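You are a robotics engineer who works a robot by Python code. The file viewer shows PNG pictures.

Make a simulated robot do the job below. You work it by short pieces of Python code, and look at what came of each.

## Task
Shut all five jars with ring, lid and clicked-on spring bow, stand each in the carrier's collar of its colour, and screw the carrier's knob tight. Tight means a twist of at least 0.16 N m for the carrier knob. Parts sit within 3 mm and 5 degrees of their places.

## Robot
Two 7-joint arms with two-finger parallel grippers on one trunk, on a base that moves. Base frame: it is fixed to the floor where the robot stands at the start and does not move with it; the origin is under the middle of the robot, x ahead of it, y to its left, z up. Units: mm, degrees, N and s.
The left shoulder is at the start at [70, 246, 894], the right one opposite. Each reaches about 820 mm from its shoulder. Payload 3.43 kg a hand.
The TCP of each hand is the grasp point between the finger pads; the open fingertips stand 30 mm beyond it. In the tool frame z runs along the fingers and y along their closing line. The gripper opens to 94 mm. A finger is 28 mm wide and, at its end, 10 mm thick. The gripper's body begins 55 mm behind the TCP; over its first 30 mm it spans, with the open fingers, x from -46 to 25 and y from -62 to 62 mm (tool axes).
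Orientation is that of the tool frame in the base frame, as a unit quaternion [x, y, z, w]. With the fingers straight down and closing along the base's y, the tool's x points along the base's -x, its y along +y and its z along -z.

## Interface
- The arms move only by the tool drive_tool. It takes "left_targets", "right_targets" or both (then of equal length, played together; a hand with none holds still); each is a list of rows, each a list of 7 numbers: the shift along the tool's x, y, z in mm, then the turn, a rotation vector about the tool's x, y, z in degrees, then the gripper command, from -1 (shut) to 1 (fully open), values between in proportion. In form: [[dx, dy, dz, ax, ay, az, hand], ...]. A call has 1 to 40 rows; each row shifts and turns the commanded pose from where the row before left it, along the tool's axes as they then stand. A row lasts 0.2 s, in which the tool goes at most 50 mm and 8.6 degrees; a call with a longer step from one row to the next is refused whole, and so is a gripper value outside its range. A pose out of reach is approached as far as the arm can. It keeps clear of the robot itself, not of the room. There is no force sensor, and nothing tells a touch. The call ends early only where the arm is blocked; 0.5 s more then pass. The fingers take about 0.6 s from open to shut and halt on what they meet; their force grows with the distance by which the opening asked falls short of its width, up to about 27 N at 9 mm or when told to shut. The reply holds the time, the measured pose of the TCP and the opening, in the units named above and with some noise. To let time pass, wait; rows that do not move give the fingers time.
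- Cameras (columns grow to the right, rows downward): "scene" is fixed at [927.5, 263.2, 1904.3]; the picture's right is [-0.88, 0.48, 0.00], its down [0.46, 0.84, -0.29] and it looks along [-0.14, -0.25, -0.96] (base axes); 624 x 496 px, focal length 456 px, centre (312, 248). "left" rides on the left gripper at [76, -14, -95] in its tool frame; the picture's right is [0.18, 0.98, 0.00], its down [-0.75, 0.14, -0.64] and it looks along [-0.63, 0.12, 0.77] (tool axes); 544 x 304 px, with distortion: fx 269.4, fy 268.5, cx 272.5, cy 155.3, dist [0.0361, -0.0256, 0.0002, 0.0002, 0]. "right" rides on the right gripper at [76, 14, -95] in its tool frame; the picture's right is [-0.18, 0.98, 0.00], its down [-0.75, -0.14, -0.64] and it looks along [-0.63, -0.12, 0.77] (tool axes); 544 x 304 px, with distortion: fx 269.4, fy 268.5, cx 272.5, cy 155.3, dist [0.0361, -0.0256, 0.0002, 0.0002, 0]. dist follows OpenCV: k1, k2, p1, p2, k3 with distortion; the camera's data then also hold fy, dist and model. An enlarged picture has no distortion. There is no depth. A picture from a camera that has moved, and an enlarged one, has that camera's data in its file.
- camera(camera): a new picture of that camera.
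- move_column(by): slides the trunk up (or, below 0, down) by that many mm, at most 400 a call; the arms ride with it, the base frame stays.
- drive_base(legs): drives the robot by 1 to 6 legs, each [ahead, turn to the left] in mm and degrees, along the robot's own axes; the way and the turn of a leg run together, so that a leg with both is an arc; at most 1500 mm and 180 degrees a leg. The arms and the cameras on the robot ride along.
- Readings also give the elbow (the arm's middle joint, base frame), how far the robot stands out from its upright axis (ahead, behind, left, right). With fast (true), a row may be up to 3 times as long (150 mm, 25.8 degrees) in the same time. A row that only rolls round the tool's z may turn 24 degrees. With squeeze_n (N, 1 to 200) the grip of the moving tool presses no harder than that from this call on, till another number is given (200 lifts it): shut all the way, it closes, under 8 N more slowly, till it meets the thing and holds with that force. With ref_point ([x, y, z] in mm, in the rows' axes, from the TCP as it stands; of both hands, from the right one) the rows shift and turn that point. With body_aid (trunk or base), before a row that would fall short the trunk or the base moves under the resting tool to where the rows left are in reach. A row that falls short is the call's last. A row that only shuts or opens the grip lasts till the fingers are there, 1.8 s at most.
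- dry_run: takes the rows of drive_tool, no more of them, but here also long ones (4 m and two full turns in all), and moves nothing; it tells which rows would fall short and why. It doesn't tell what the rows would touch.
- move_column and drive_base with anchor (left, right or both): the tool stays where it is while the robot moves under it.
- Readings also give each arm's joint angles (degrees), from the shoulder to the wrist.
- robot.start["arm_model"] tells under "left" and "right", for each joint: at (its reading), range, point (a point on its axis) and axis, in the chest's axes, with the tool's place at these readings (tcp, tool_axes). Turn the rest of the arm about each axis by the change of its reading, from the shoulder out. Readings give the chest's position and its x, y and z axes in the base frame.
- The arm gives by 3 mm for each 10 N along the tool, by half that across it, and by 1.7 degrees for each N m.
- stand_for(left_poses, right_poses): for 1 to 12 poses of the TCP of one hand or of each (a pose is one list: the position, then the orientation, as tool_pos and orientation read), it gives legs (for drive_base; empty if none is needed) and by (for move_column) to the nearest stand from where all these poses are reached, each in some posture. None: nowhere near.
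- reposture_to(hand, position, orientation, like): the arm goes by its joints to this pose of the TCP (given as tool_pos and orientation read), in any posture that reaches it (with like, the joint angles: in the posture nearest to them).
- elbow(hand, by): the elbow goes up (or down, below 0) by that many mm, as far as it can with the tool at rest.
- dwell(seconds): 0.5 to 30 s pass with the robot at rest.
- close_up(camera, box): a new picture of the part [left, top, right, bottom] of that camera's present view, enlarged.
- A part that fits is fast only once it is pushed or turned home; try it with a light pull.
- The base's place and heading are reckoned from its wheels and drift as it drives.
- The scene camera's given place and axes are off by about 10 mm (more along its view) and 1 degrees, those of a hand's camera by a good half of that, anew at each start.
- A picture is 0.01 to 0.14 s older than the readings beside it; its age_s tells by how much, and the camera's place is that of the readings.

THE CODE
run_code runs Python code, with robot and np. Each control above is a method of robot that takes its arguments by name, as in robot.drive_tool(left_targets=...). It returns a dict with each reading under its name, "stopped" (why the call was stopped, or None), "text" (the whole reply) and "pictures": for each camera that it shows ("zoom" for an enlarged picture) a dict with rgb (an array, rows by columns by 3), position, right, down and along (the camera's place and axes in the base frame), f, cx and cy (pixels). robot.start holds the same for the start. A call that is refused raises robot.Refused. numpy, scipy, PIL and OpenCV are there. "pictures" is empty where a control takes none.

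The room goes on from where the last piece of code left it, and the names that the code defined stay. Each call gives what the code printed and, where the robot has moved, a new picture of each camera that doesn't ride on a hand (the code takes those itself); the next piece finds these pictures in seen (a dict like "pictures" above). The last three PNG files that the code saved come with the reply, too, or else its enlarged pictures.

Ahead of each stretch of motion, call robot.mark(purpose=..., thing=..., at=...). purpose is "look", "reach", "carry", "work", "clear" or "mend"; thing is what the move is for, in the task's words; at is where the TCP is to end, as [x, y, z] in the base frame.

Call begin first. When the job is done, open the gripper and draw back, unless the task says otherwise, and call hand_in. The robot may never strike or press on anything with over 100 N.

Request:
begin()

```text
The code runs in /workdir/runs/start0.
t: 0.0
left_tool_pos: [527.2, 257.1, 1113.6]
left_orientation: [0.0, 1.0, -0.001, 0.0]
left_grip_width: 94.3
left_joint angles: [149.6, 4.1, 9.8, 33.6, 59.3, -158.1, 71.0]
left_elbow: [244.7, 261.8, 1129.8]
right_tool_pos: [387.9, -171.3, 1124.7]
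right_orientation: [-0.002, 1.0, 0.001, -0.001]
right_grip_width: 93.8
right_joint angles: [169.6, 22.6, 46.6, 74.6, 35.0, -147.9, 96.2]
right_elbow: [142.1, -336.8, 1161.2]
trunk travel left (down, up): [-474.0, 366.0]
robot x, y, heading: [-1.9, -0.0, 0.0]
stands out: [584.0, 272.0, 318.0, 418.0]
chest position: [-0.1, 0.5, 893.6]
chest axes: [[1.0, 0.0, -0.0001], [0.0, 1.0, 0.0], [0.0001, 0.0, 1.0]]
at 0 s; pictures: scene
```

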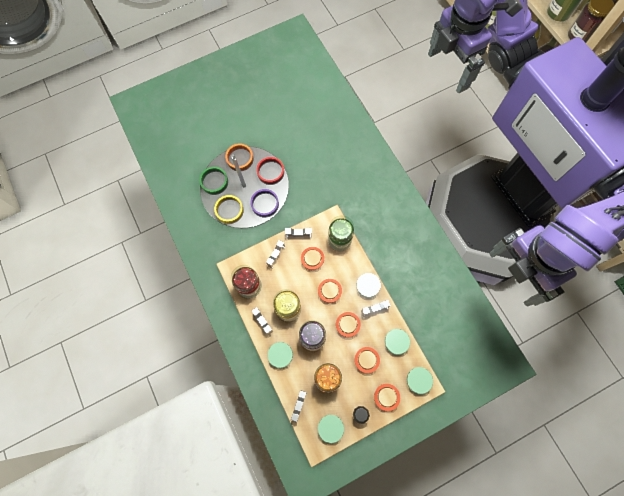

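```python
import json
from PIL import Image
for k,v in robot.start.items():
    if k not in('pictures',): print(k, v)
sc=robot.start['pictures']['scene']
print({k:v for k,v in sc.items() if k!='rgb'})
def save(p,name):
    Image.fromarray(p['rgb']).save(name)
r=robot.close_up(camera='scene',box=[190,130,310,240]); z1=r['pictures']['zoom']; print({k:v for k,v in z1.items() if k!='rgb'}, z1['rgb'].shape)
r=robot.close_up(camera='scene',box=[210,195,400,345]); z2=r['pictures']['zoom']
r=robot.close_up(camera='scene',box=[255,315,450,470]); z3=r['pictures']['zoom']
save(z1,'z1.png');save(z2,'z2.png');save(z3,'z3.png')
```

```text
stopped None
text t: 0.0
left_tool_pos: [527.2, 257.1, 1113.6]
left_orientation: [0.0, 1.0, -0.001, 0.0]
left_grip_width: 94.3
left_joint angles: [149.6, 4.1, 9.8, 33.6, 59.3, -158.1, 71.0]
left_elbow: [244.7, 261.8, 1129.8]
right_tool_pos: [387.9, -171.3, 1124.7]
right_orientation: [-0.002, 1.0, 0.001, -0.001]
right_grip_width: 93.8
right_joint angles: [169.6, 22.6, 46.6, 74.6, 35.0, -147.9, 96.2]
right_elbow: [142.1, -336.8, 1161.2]
trunk travel left (down, up): [-474.0, 366.0]
robot x, y, heading: [-1.9, -0.0, 0.0]
stands out: [584.0, 272.0, 318.0, 418.0]
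chest position: [-0.1, 0.5, 893.6]
chest axes: [[1.0, 0.0, -0.0001], [0.0, 1.0, 0.0], [0.0001, 0.0, 1.0]]
t 0.0
left_tool_pos [527.2, 257.1, 1113.6]
left_orientation [0.0, 1.0, -0.001, 0.0]
left_grip_width 94.3
left_joint angles [149.6, 4.1, 9.8, 33.6, 59.3, -158.1, 71.0]
left_elbow [244.7, 261.8, 1129.8]
right_tool_pos [387.9, -171.3, 1124.7]
right_orientation [-0.002, 1.0, 0.001, -0.001]
right_grip_width 93.8
right_joint angles [169.6, 22.6, 46.6, 74.6, 35.0, -147.9, 96.2]
right_elbow [142.1, -336.8, 1161.2]
trunk travel left (down, up) [-474.0, 366.0]
robot x, y, heading [-1.9, -0.0, 0.0]
stands out [584.0, 272.0, 318.0, 418.0]
chest position [-0.1, 0.5, 893.6]
chest axes [[1.0, 0.0, -0.0001], [0.0, 1.0, 0.0], [0.0001, 0.0, 1.0]]
arm_model {'left': {'at': [149.57, 4.14, 9.82, 33.56, 59.3, -158.09, 70.99], 'range': [[-66.0, 170.0], [-23.0, 147.0], [-147.0, 147.0], [2.0, 144.0], [-164.0, 164.0], [-164.0, 164.0], [-172.0, 172.0]], 'point': [[69.9, 177.1, 0.1], [69.9, 246.3, 0.1], [113.8, 252.5, 74.8], [241.5, 262.1, 234.6], [324.3, 263.9, 308.6], [527.7, 256.1, 410.2], [527.8, 256.2, 355.2]], 'axis': [[0.0, -1.0, 0.0], [-0.8623, 0.0, 0.5064], [-0.5051, -0.0721, -0.86], [0.1111, 0.9828, -0.1477], [-0.894, 0.0339, -0.4467], [-0.8195, -0.2822, 0.4989], [-0.0014, -0.0006, 1.0]], 'slides': [False, False, False, False, False, False, False], 'tcp': [527.9, 256.3, 220.2], 'tool_axes': [[-1.0, 0.0002, -0.0014], [0.0002, 1.0, 0.0005], [0.0014, 0.0006, -1.0]]}, 'right': {'at': [169.6, 22.59, 46.64, 74.62, 35.04, -147.89, 96.23], 'range': [[-66.0, 170.0], [-23.0, 147.0], [-147.0, 147.0], [2.0, 144.0], [-164.0, 164.0], [-164.0, 164.0], [-172.0, 172.0]], 'point': [[69.9, -177.1, 0.1], [69.9, -246.3, 0.1], [84.4, -279.7, 79.0], [139.6, -337.6, 267.5], [218.3, -295.5, 333.6], [387.5, -171.5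, 421.5], [387.5, -171.4, 366.5]], 'axis': [[0.0, -1.0, 0.0], [0.9836, 0.0, -0.1804], [0.1665, -0.3842, 0.9081], [-0.6676, 0.6338, 0.3906], [0.7438, 0.5454, 0.3863], [0.8612, 0.0961, -0.4991], [0.0011, 0.001, -1.0]], 'slides': [False, False, False, False, False, False, False], 'tcp': [387.7, -171.3, 231.5], 'tool_axes': [[-1.0, -0.0019, -0.0011], [-0.0019, 1.0, 0.001], [0.0011, 0.001, -1.0]]}}
{'position': array([ 927.5,  263.2, 1904.3]), 'right': array([-0.8784,  0.478 ,  0.    ]), 'down': array([ 0.4577,  0.841 , -0.2885]), 'along': array([-0.1379, -0.2534, -0.9575]), 'f': 455.8, 'cx': 312.0, 'cy': 248.0, 'age_s': 0.08}
{'position': array([ 927.5,  263.2, 1904.3]), 'right': array([-0.8784,  0.478 ,  0.    ]), 'down': array([ 0.4577,  0.841 , -0.2885]), 'along': array([-0.1379, -0.2534, -0.9575]), 'f': 2055.1, 'cx': 591.6, 'cy': 532.1, 'age_s': 0.08} (496, 624, 3)
at 0 s; pictures: z1.png, z2.png, z3.png
```

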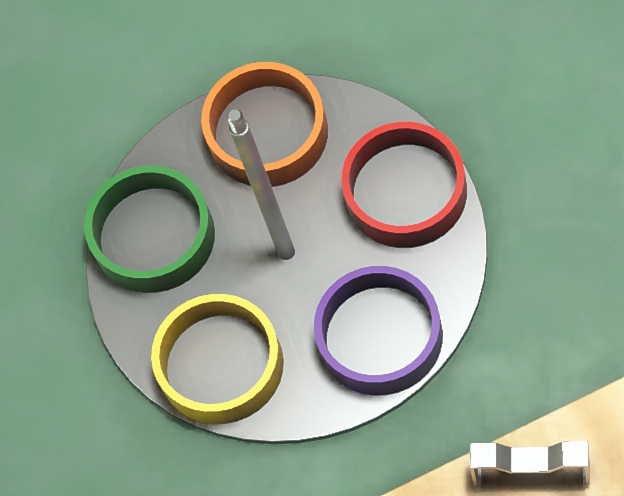

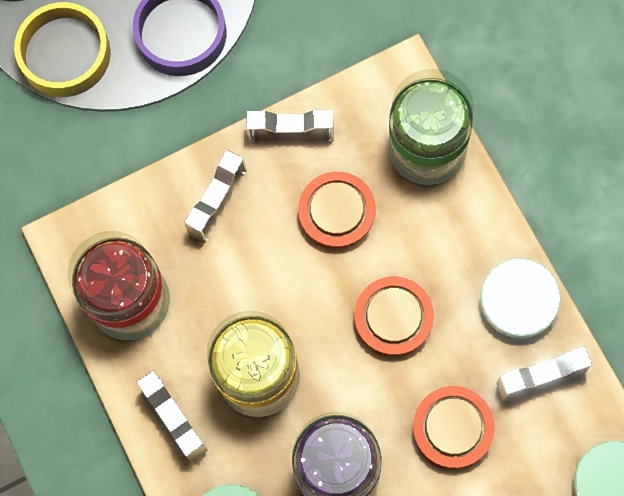

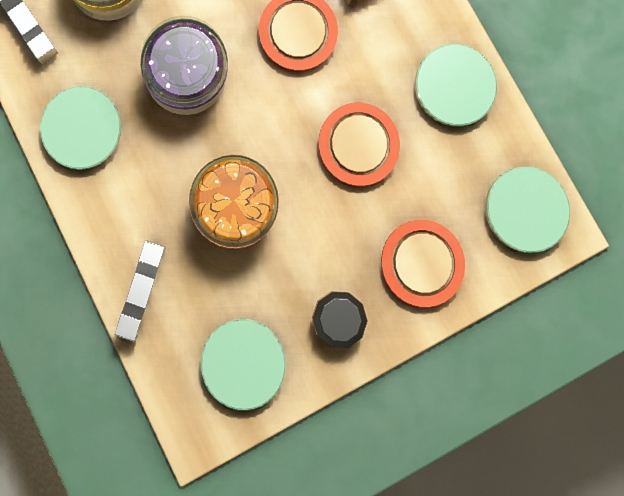

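```python
def up(p,name,s=2):
    im=Image.fromarray(p['rgb']); im=im.resize((int(im.width*s),int(im.height*s)),Image.LANCZOS); im.save(name)
r=robot.camera(camera='left'); L0=r['pictures']['left']; print({k:v for k,v in L0.items() if k!='rgb'})
r=robot.camera(camera='right'); R0=r['pictures']['right']; print({k:v for k,v in R0.items() if k!='rgb'})
up(L0,'l.png');up(R0,'r.png')
r=robot.close_up(camera='scene',box=[275,205,375,285]); up(r['pictures']['zoom'],'z.png',1.7)
```

```text
{'position': array([ 450.8,  242.9, 1209.4]), 'right': array([-1.856e-01,  9.826e-01,  5.000e-04]), 'down': array([0.7533, 0.142 , 0.6422]), 'along': array([ 0.6309,  0.1196, -0.7666]), 'f': 269.4, 'cx': 272.5, 'cy': 155.3, 'fy': 268.5, 'dist': array([ 0.0361, -0.0256,  0.0002,  0.0002,  0.    ]), 'model': 'radial', 'age_s': 0.086}
{'position': array([ 311.3, -156.6, 1220.6]), 'right': array([ 1.829e-01,  9.831e-01, -6.000e-04]), 'down': array([ 0.7534, -0.1399,  0.6424]), 'along': array([ 0.6315, -0.1179, -0.7663]), 'f': 269.4, 'cx': 272.5, 'cy': 155.3, 'fy': 268.5, 'dist': array([ 0.0361, -0.0256,  0.0002,  0.0002,  0.    ]), 'model': 'radial', 'age_s': 0.082}
at 0 s; pictures: l.png, r.png, z.png
```

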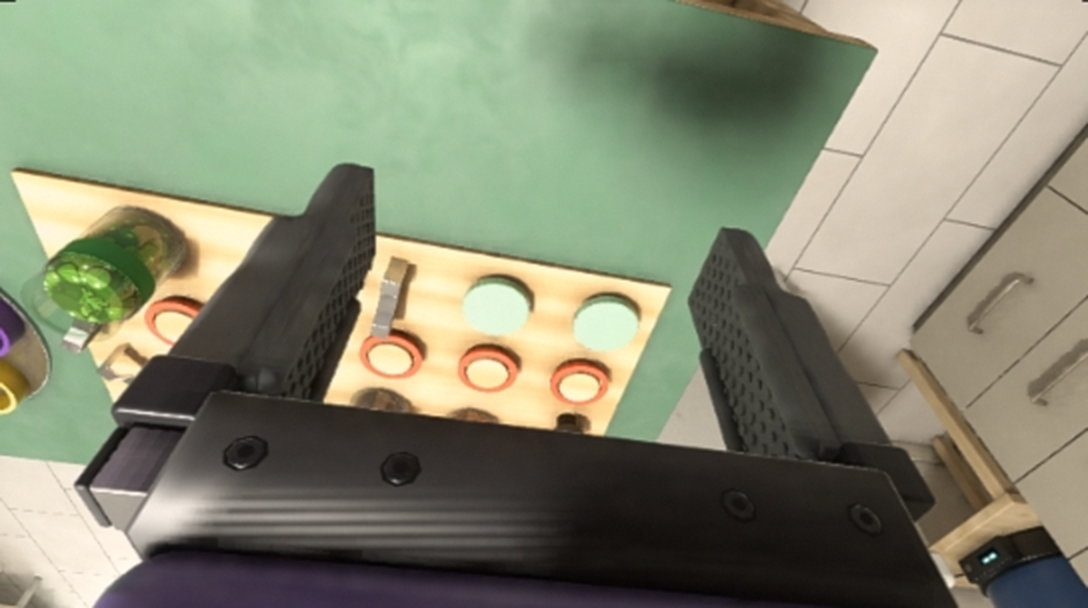

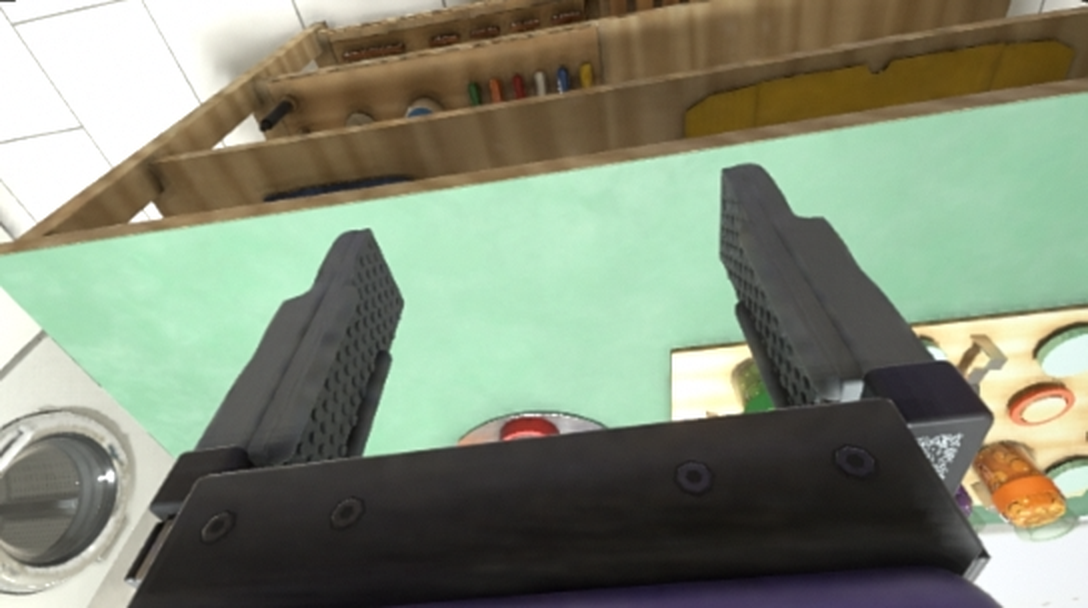

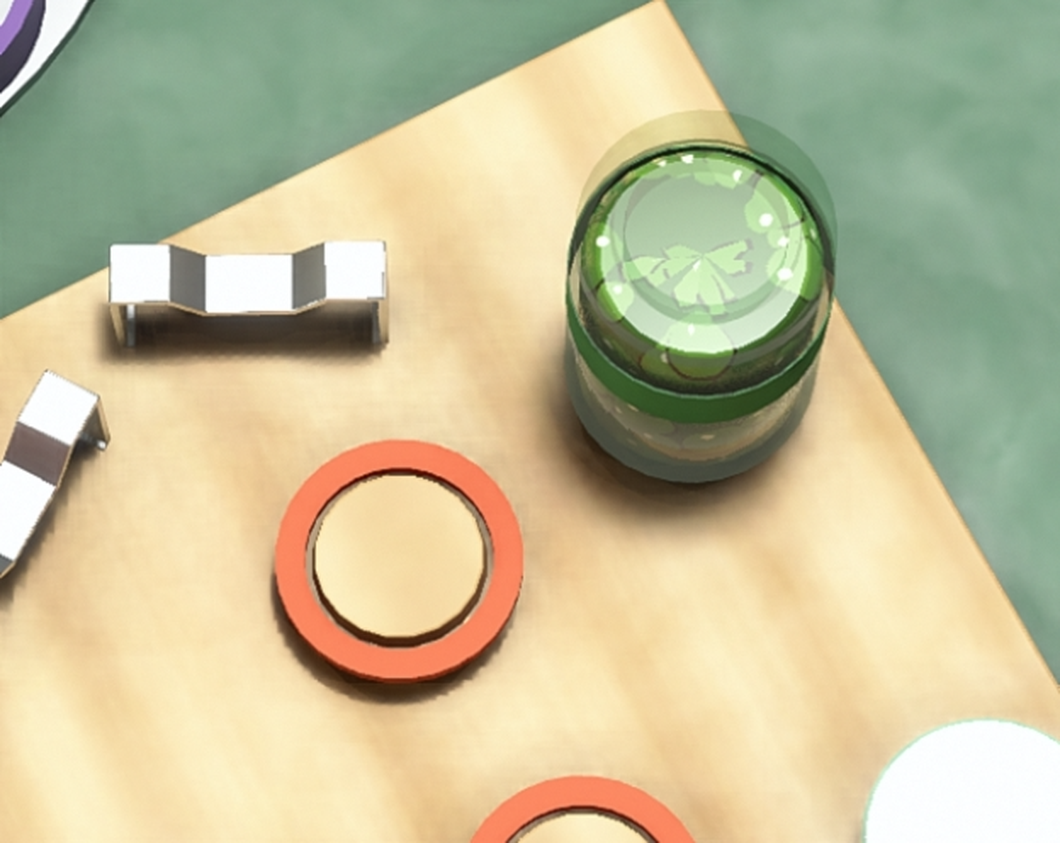

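```python
def rot180(p,name,s=1.8):
    im=Image.fromarray(p['rgb'][::-1,::-1].copy()); im=im.resize((int(im.width*s),int(im.height*s)),Image.LANCZOS); im.save(name)
a=robot.close_up(camera='left',box=[0,90,130,200])['pictures']['zoom']; print({k:v for k,v in a.items() if k!='rgb'}, a['rgb'].shape)
b=robot.close_up(camera='left',box=[170,120,330,220])['pictures']['zoom']
c=robot.close_up(camera='right',box=[440,160,544,280])['pictures']['zoom']
rot180(a,'a.png',2.2);rot180(b,'b.png',2.2);rot180(c,'c.png',2.2)
```

```text
{'position': array([ 450.8,  242.9, 1209.4]), 'right': array([-1.856e-01,  9.826e-01,  5.000e-04]), 'down': array([0.7533, 0.142 , 0.6422]), 'along': array([ 0.6309,  0.1196, -0.7666]), 'f': 756.5, 'cx': 772.5, 'cy': 182.4, 'age_s': 0.086} (307, 544, 3)
at 0 s; pictures: a.png, b.png, c.png
```

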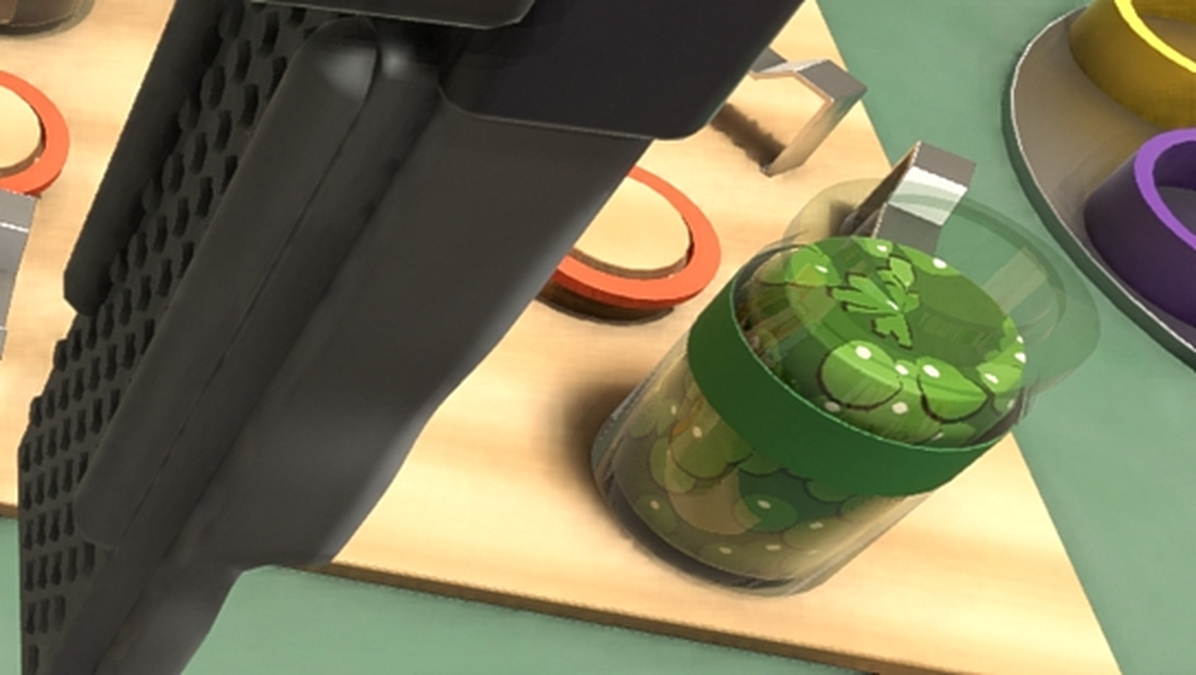

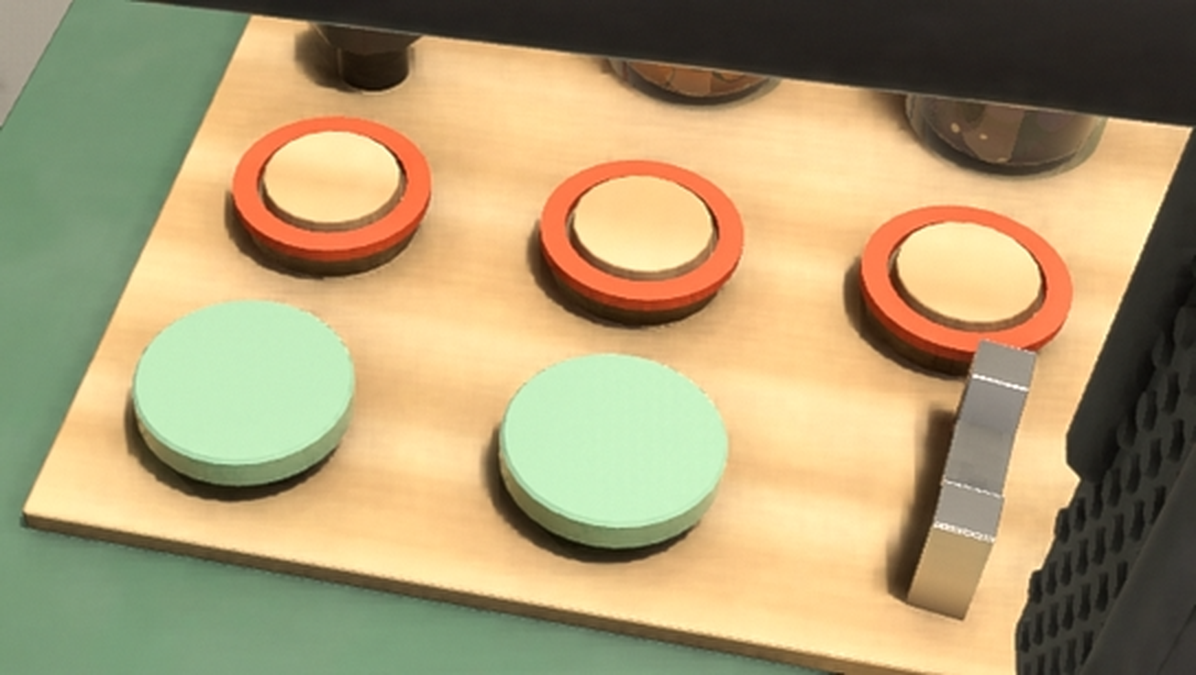

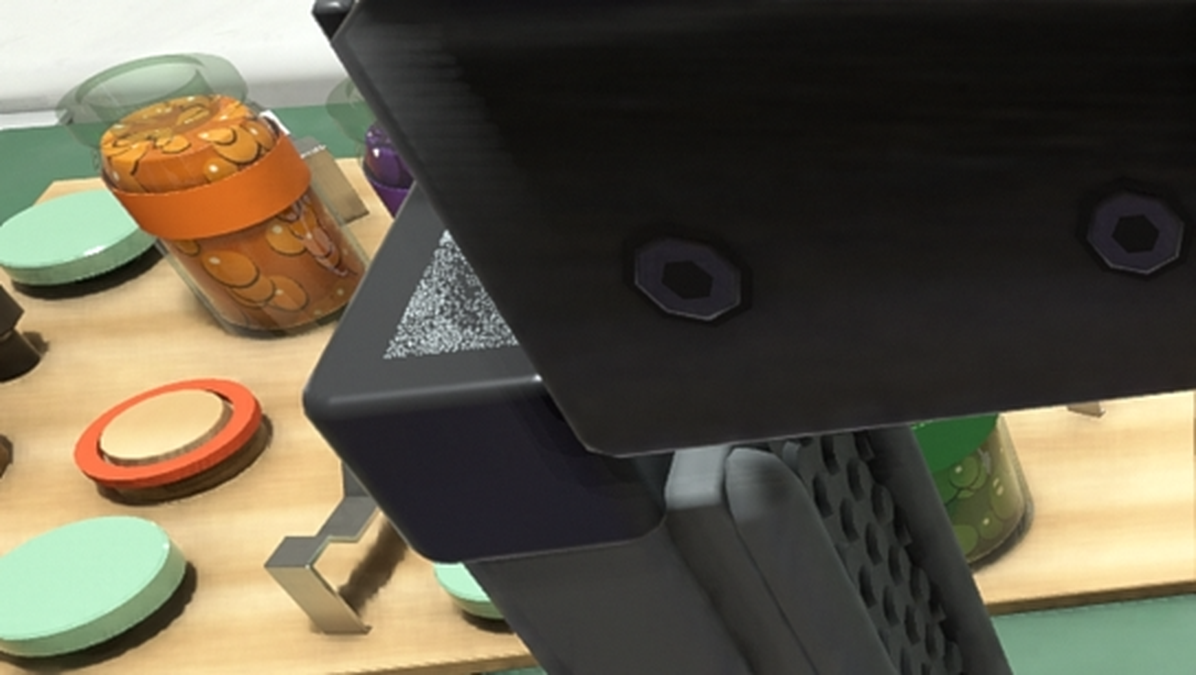

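```python
import cv2, pickle, time
from scipy.spatial.transform import Rotation as Rot
from scipy.optimize import least_squares
from PIL import ImageDraw
np.set_printoptions(precision=2,suppress=True,linewidth=160)
def mosaic(camera,box,S=6):
    """undistorted enlarged picture of box (pixels of the plain view) at scale S"""
    base=robot.camera(camera=camera)['pictures'][camera]
    H,W=base['rgb'].shape[:2]
    f0=base['f']; F=f0*S
    l,t,r_,b=box
    ow,oh=int((r_-l)*S),int((b-t)*S)
    cx=(base['cx']-l)*S; cy=(base['cy']-t)*S
    acc=np.zeros((oh,ow,3),np.float32); ws=np.zeros((oh,ow),np.float32)
    tw,th=W/S,H/S
    nx=max(1,int(np.ceil((r_-l-tw)/(tw*0.85)))+1); ny=max(1,int(np.ceil((b-t-th)/(th*0.85)))+1)
    xs=np.linspace(l,r_-tw,nx) if nx>1 else [(l+r_-tw)/2]
    ys=np.linspace(t,b-th,ny) if ny>1 else [(t+b-th)/2]
    for y in ys:
        for x in xs:
            x=min(max(x,0),W-tw); y=min(max(y,0),H-th)
            z=robot.close_up(camera=camera,box=[float(x),float(y),float(x+tw),float(y+th)])['pictures']['zoom']
            k=F/z['f']
            # pixel coords: centre of pixel i is i+0.5
            M=np.array([[k,0,cx-k*z['cx']+0.5*k-0.5],[0,k,cy-k*z['cy']+0.5*k-0.5]])
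            h,w=z['rgb'].shape[:2]
            wy=np.minimum(np.arange(h)+1,h-np.arange(h)); wx=np.minimum(np.arange(w)+1,w-np.arange(w))
            wt=np.minimum(np.minimum.outer(wy,wx)-1,25).astype(np.float32)**2
            im=cv2.warpAffine(z['rgb'].astype(np.float32),M,(ow,oh),flags=cv2.INTER_CUBIC,borderMode=cv2.BORDER_REPLICATE)
            wv=cv2.warpAffine(wt,M,(ow,oh),flags=cv2.INTER_LINEAR)
            acc+=im*wv[...,None]; ws+=wv
    rgb=np.clip(acc/np.maximum(ws,1e-6)[...,None],0,255).astype(np.uint8)
    return dict(rgb=rgb,position=np.array(base['position']),right=np.array(base['right']),down=np.array(base['down']),along=np.array(base['along']),f=F,cx=cx,cy=cy,name=camera)
t0=time.time()
MS=mosaic('scene',[190,130,460,475],6); print(time.time()-t0, MS['rgb'].shape)
Image.fromarray(MS['rgb']).save('ms.png')
```

```text
19.528117418289185 (2070, 1620, 3)
at 0 s; pictures: none, as the robot has not moved
```

View /workdir/runs/start0/ms.png

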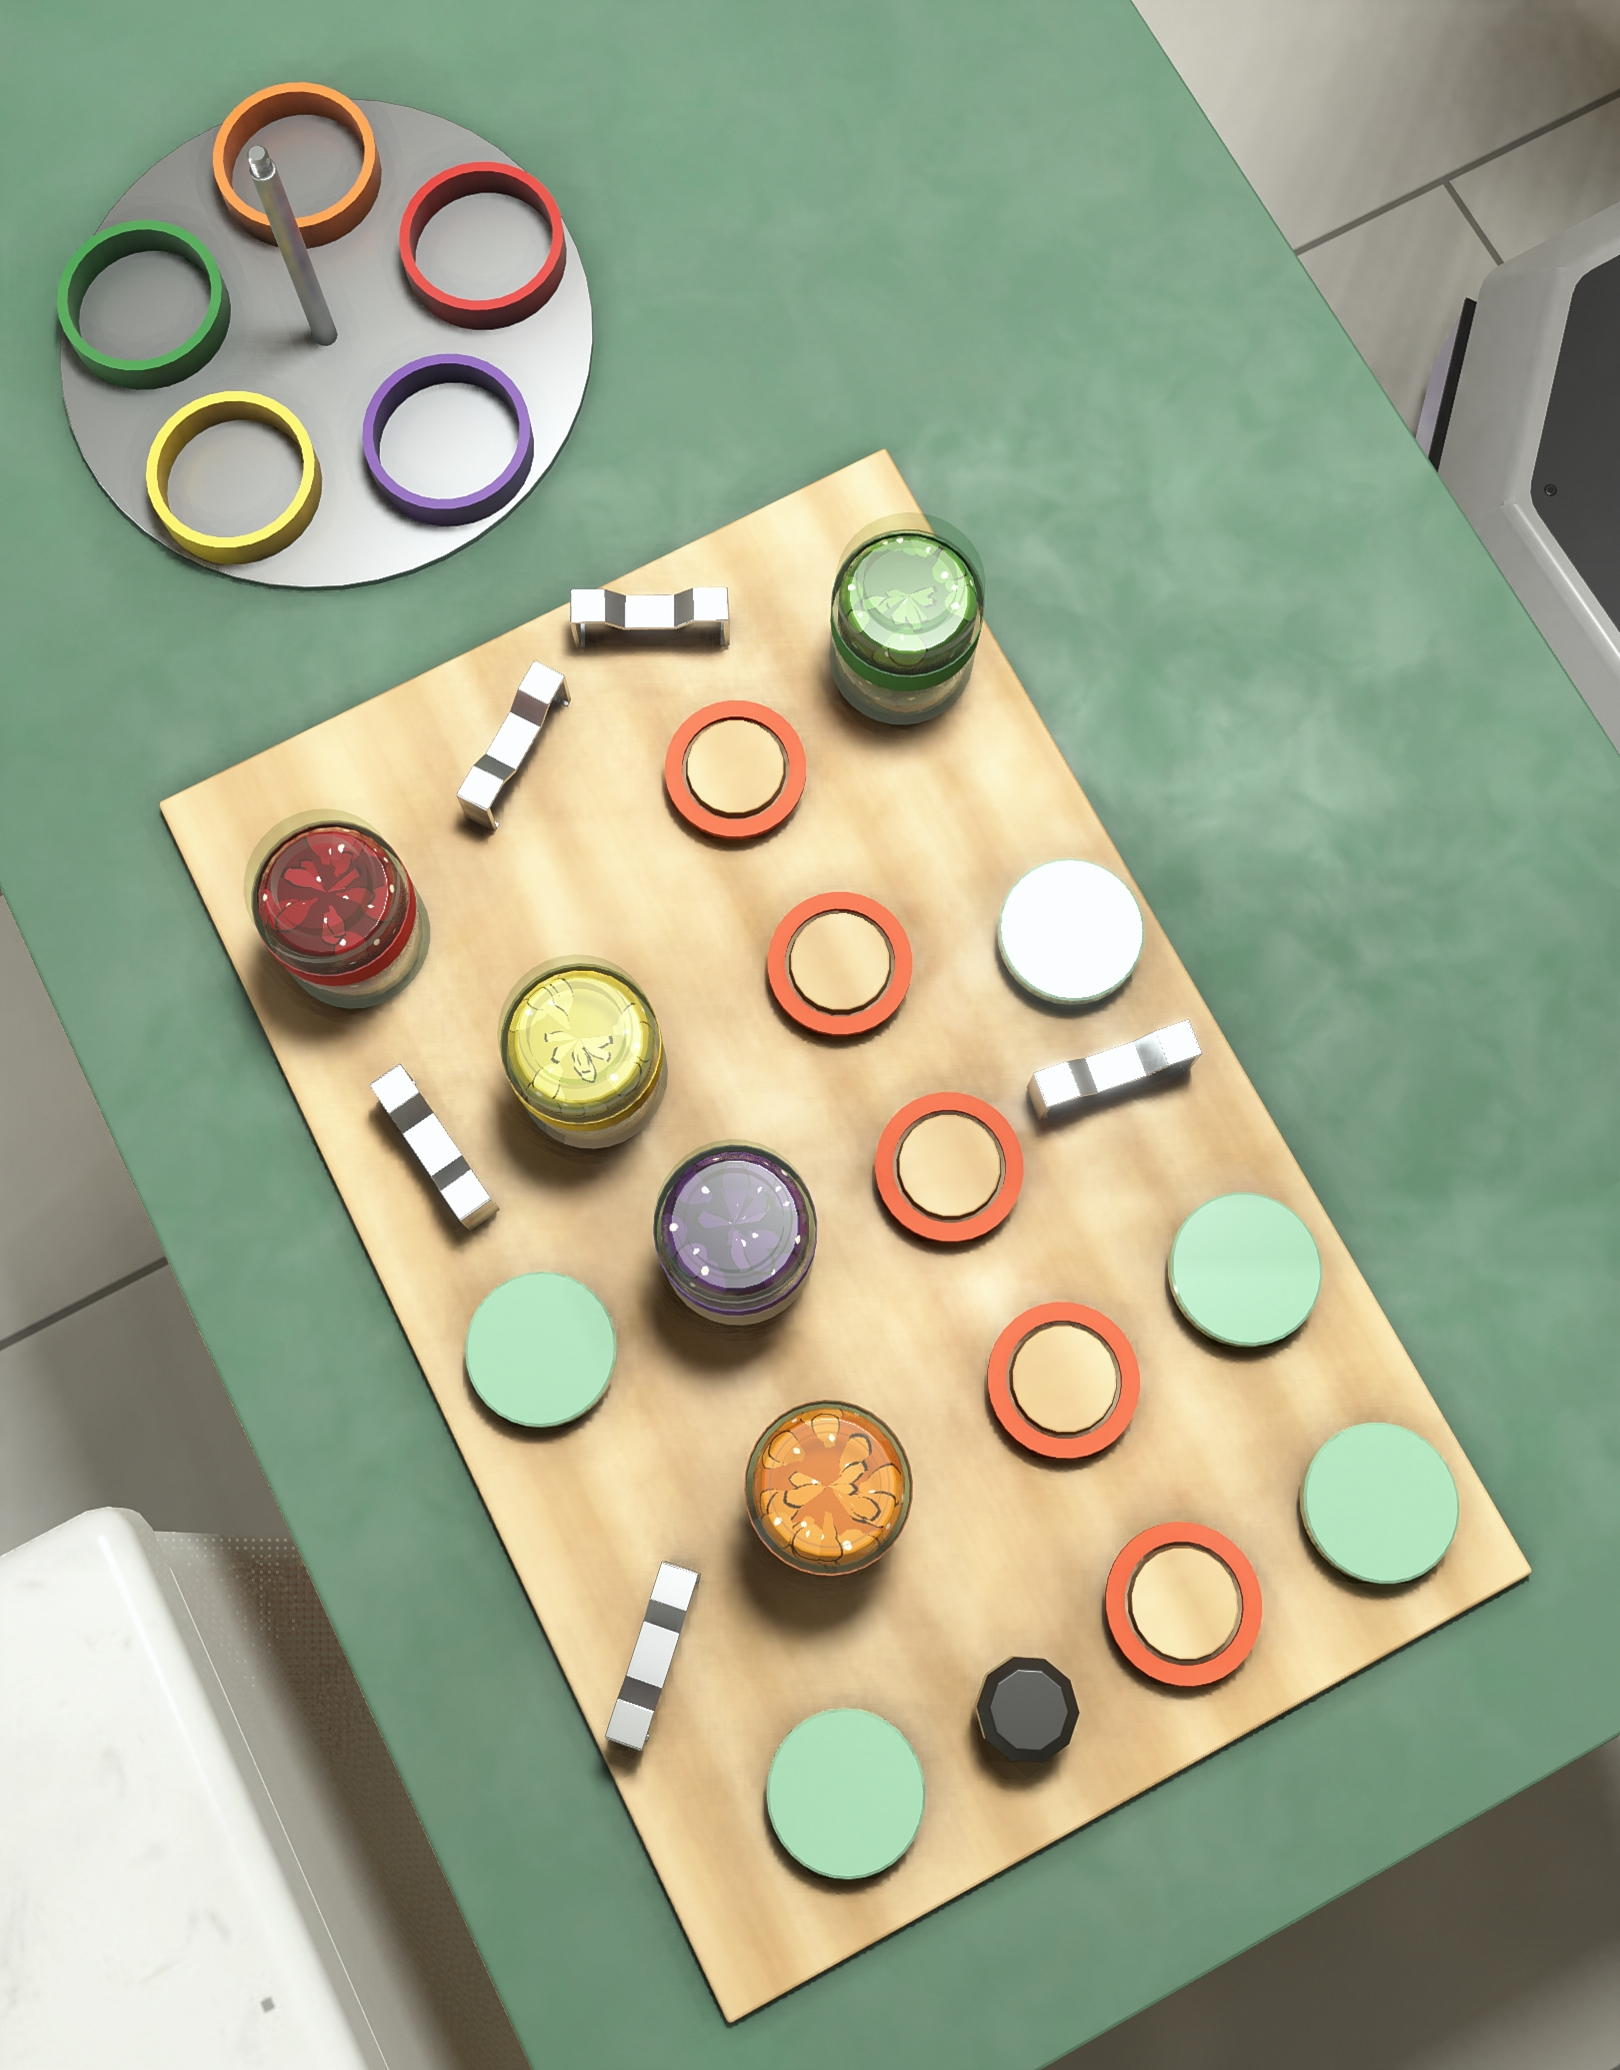

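```python
t0=time.time()
ML=mosaic('left',[0,70,350,225],5); print(time.time()-t0, ML['rgb'].shape)
MR=mosaic('right',[215,140,544,285],5); print(time.time()-t0, MR['rgb'].shape)
Image.fromarray(ML['rgb']).save('ml.png');Image.fromarray(MR['rgb']).save('mr.png')
pickle.dump(dict(MS=MS,ML=ML,MR=MR),open('m0.pkl','wb'))
```

```text
10.711435079574585 (775, 1750, 3)
20.387670755386353 (725, 1645, 3)
at 0 s; pictures: ml.png, mr.png
```

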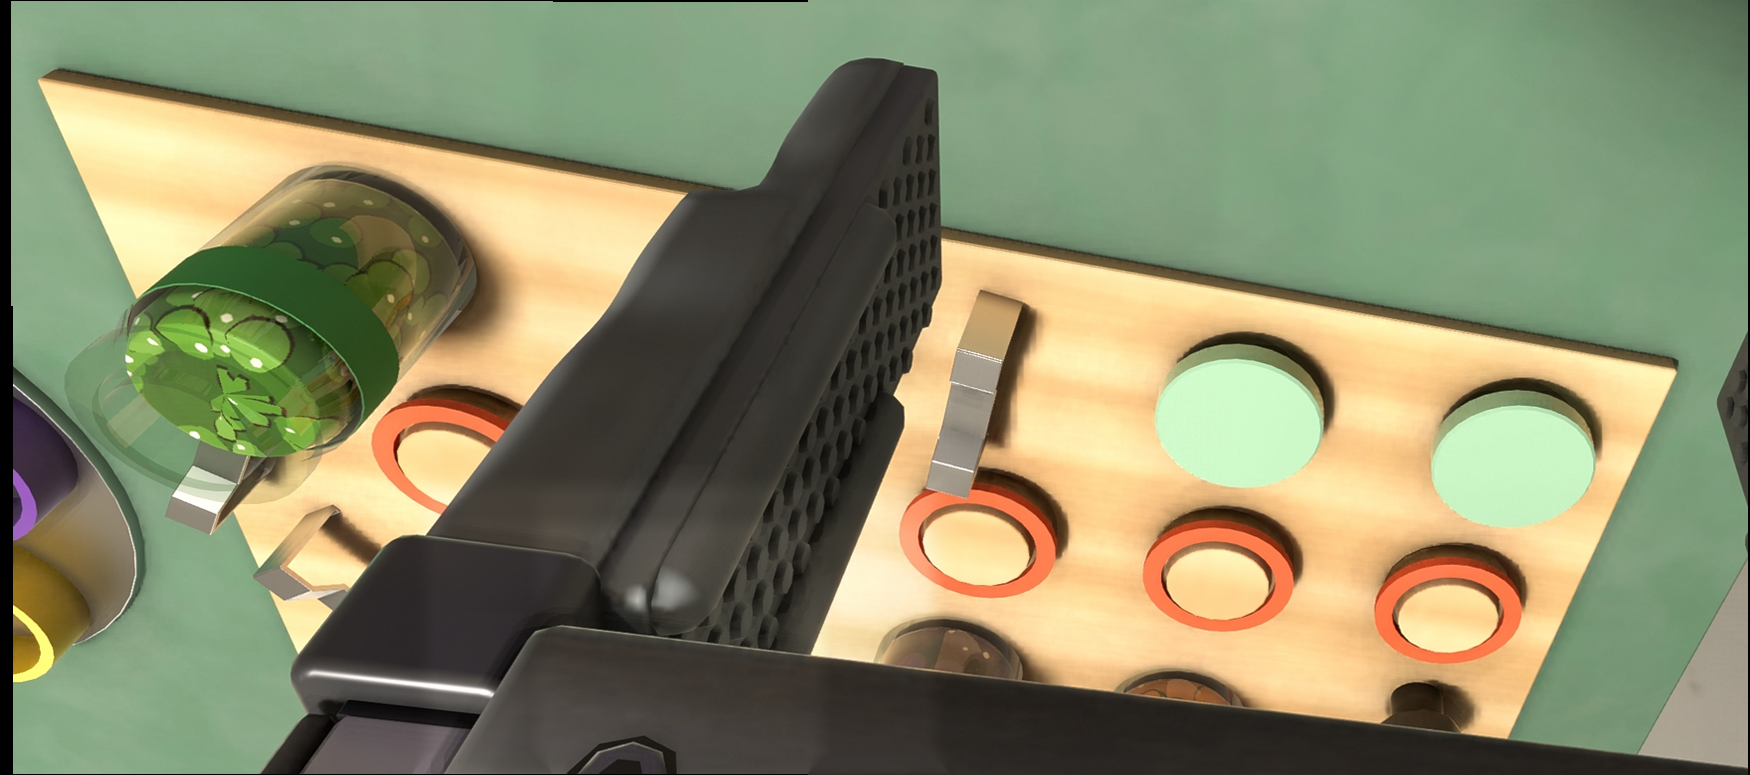

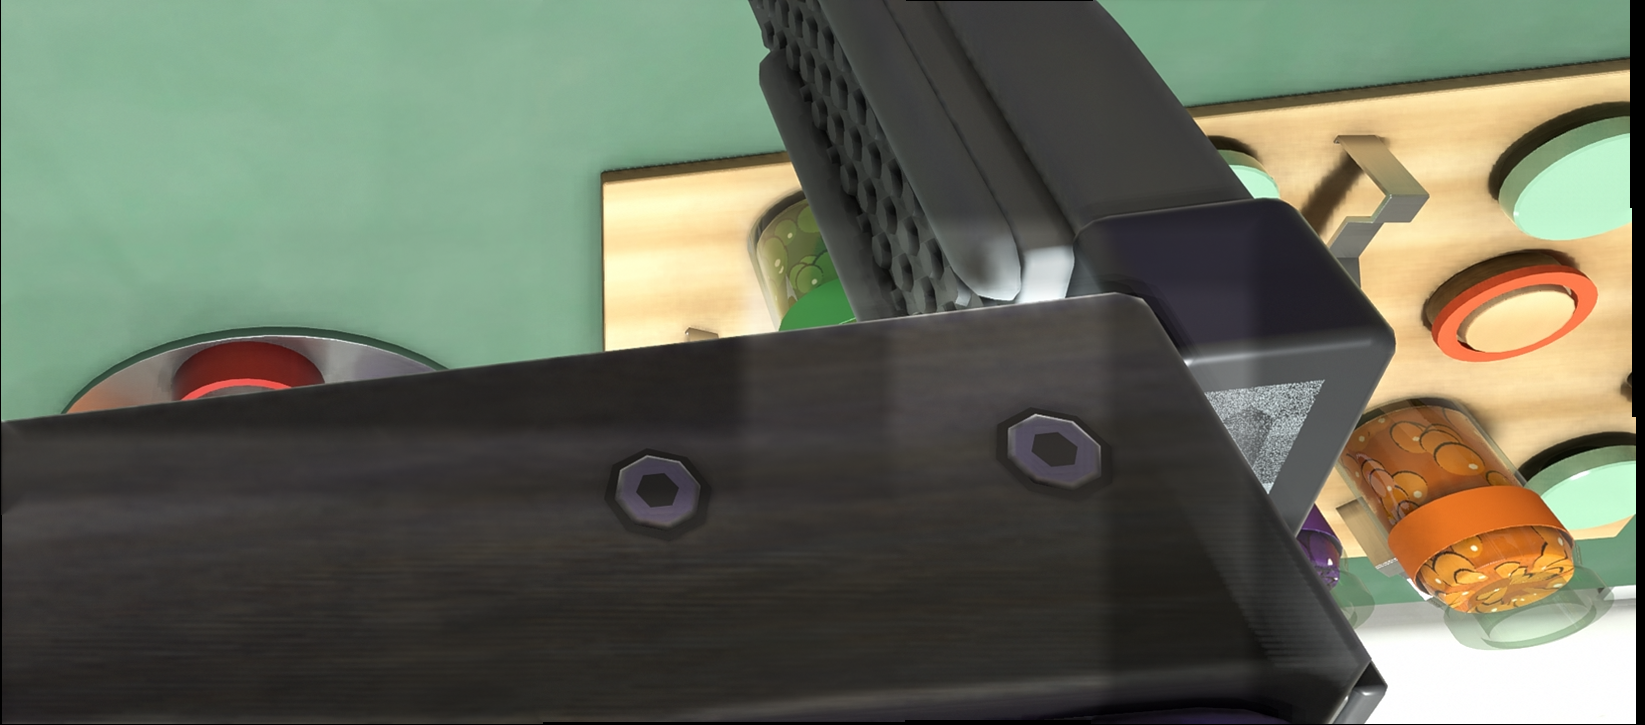

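```python
def Rc(c):
    M=np.stack([c['right'],c['down'],c['along']],1).astype(float)
    u,s,vt=np.linalg.svd(M); return u@vt
def proj(c,P):
    P=np.asarray(P,float); q=(P-c['position'])@Rc(c)
    return np.stack([c['cx']+c['f']*q[...,0]/q[...,2],c['cy']+c['f']*q[...,1]/q[...,2]],-1)
def ray(c,uv):
    uv=np.asarray(uv,float)
    d=np.stack([(uv[...,0]-c['cx'])/c['f'],(uv[...,1]-c['cy'])/c['f'],np.ones(uv.shape[:-1])],-1)@Rc(c).T
    return d/np.linalg.norm(d,axis=-1,keepdims=True)
def onz(c,uv,z):
    d=ray(c,uv); t=(z-c['position'][2])/d[...,2]
    return c['position']+d*t[...,None]
def tri(obs):
    A=np.zeros((3,3));b=np.zeros(3)
    for c,uv in obs:
        d=ray(c,uv); M=np.eye(3)-np.outer(d,d); A+=M; b+=M@c['position']
    P=np.linalg.solve(A,b)
    return P,[float(np.linalg.norm(np.cross(P-c['position'],ray(c,uv)))) for c,uv in obs]
print(tri([(MS,(885,450)),(ML,(38,80)),(MR,(603,185))]))
print(tri([(ML,(38,80)),(MR,(603,185))]))
print(tri([(MS,(1531,1571)),(ML,(1677,369))]))
print(tri([(MS,(1245,1268)),(ML,(1240,425))]))
print(tri([(MS,(1064,1378)),(ML,(1219,577)),(MR,(1515,312))]))
print(tri([(ML,(1219,577)),(MR,(1515,312))]))
def crop(c,box,s=1):
    l,t,r_,b=[int(v) for v in box]
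    H,W=c['rgb'].shape[:2]
    l=max(l,0);t=max(t,0);r_=min(r_,W);b=min(b,H)
    im=c['rgb'][t:b,l:r_]
    if s!=1: im=cv2.resize(im,None,fx=s,fy=s,interpolation=cv2.INTER_CUBIC)
    d=dict(c); d.update(rgb=im,f=c['f']*s,cx=(c['cx']-l)*s,cy=(c['cy']-t)*s); return d
def enh(im,lo=1,hi=99,clahe=3):
    lab=cv2.cvtColor(im,cv2.COLOR_RGB2LAB); lab[...,0]=cv2.createCLAHE(clahe,(4,4)).apply(lab[...,0]); return cv2.cvtColor(lab,cv2.COLOR_LAB2RGB)
a=crop(MR,(1320,380,1640,680),3.5); Image.fromarray(enh(a['rgb'])[::-1,::-1]).save('a.png')
a=crop(ML,(30,140,520,550),2.5); Image.fromarray(enh(a['rgb'])[::-1,::-1]).save('b.png')
```

```text
(array([677.4 , -91.42, 860.23]), [13.836686025876487, 6.535399439186772, 14.80486069677032])
(array([ 694.65, -103.32,  845.52]), [1.7255194486374277, 1.7255194486375376])
(array([685.25, 400.97, 871.84]), [11.959502687772765, 11.959502687772844])
(array([719.42, 263.52, 890.64]), [8.132543461939846, 8.132543461939761])
(array([803.81, 259.99, 872.03]), [16.649826833349895, 3.4262519048514424, 14.08413433263279])
(array([822.13, 258.17, 859.77]), [1.111680000210803, 1.1116800002108813])
at 0 s; pictures: a.png, b.png
```

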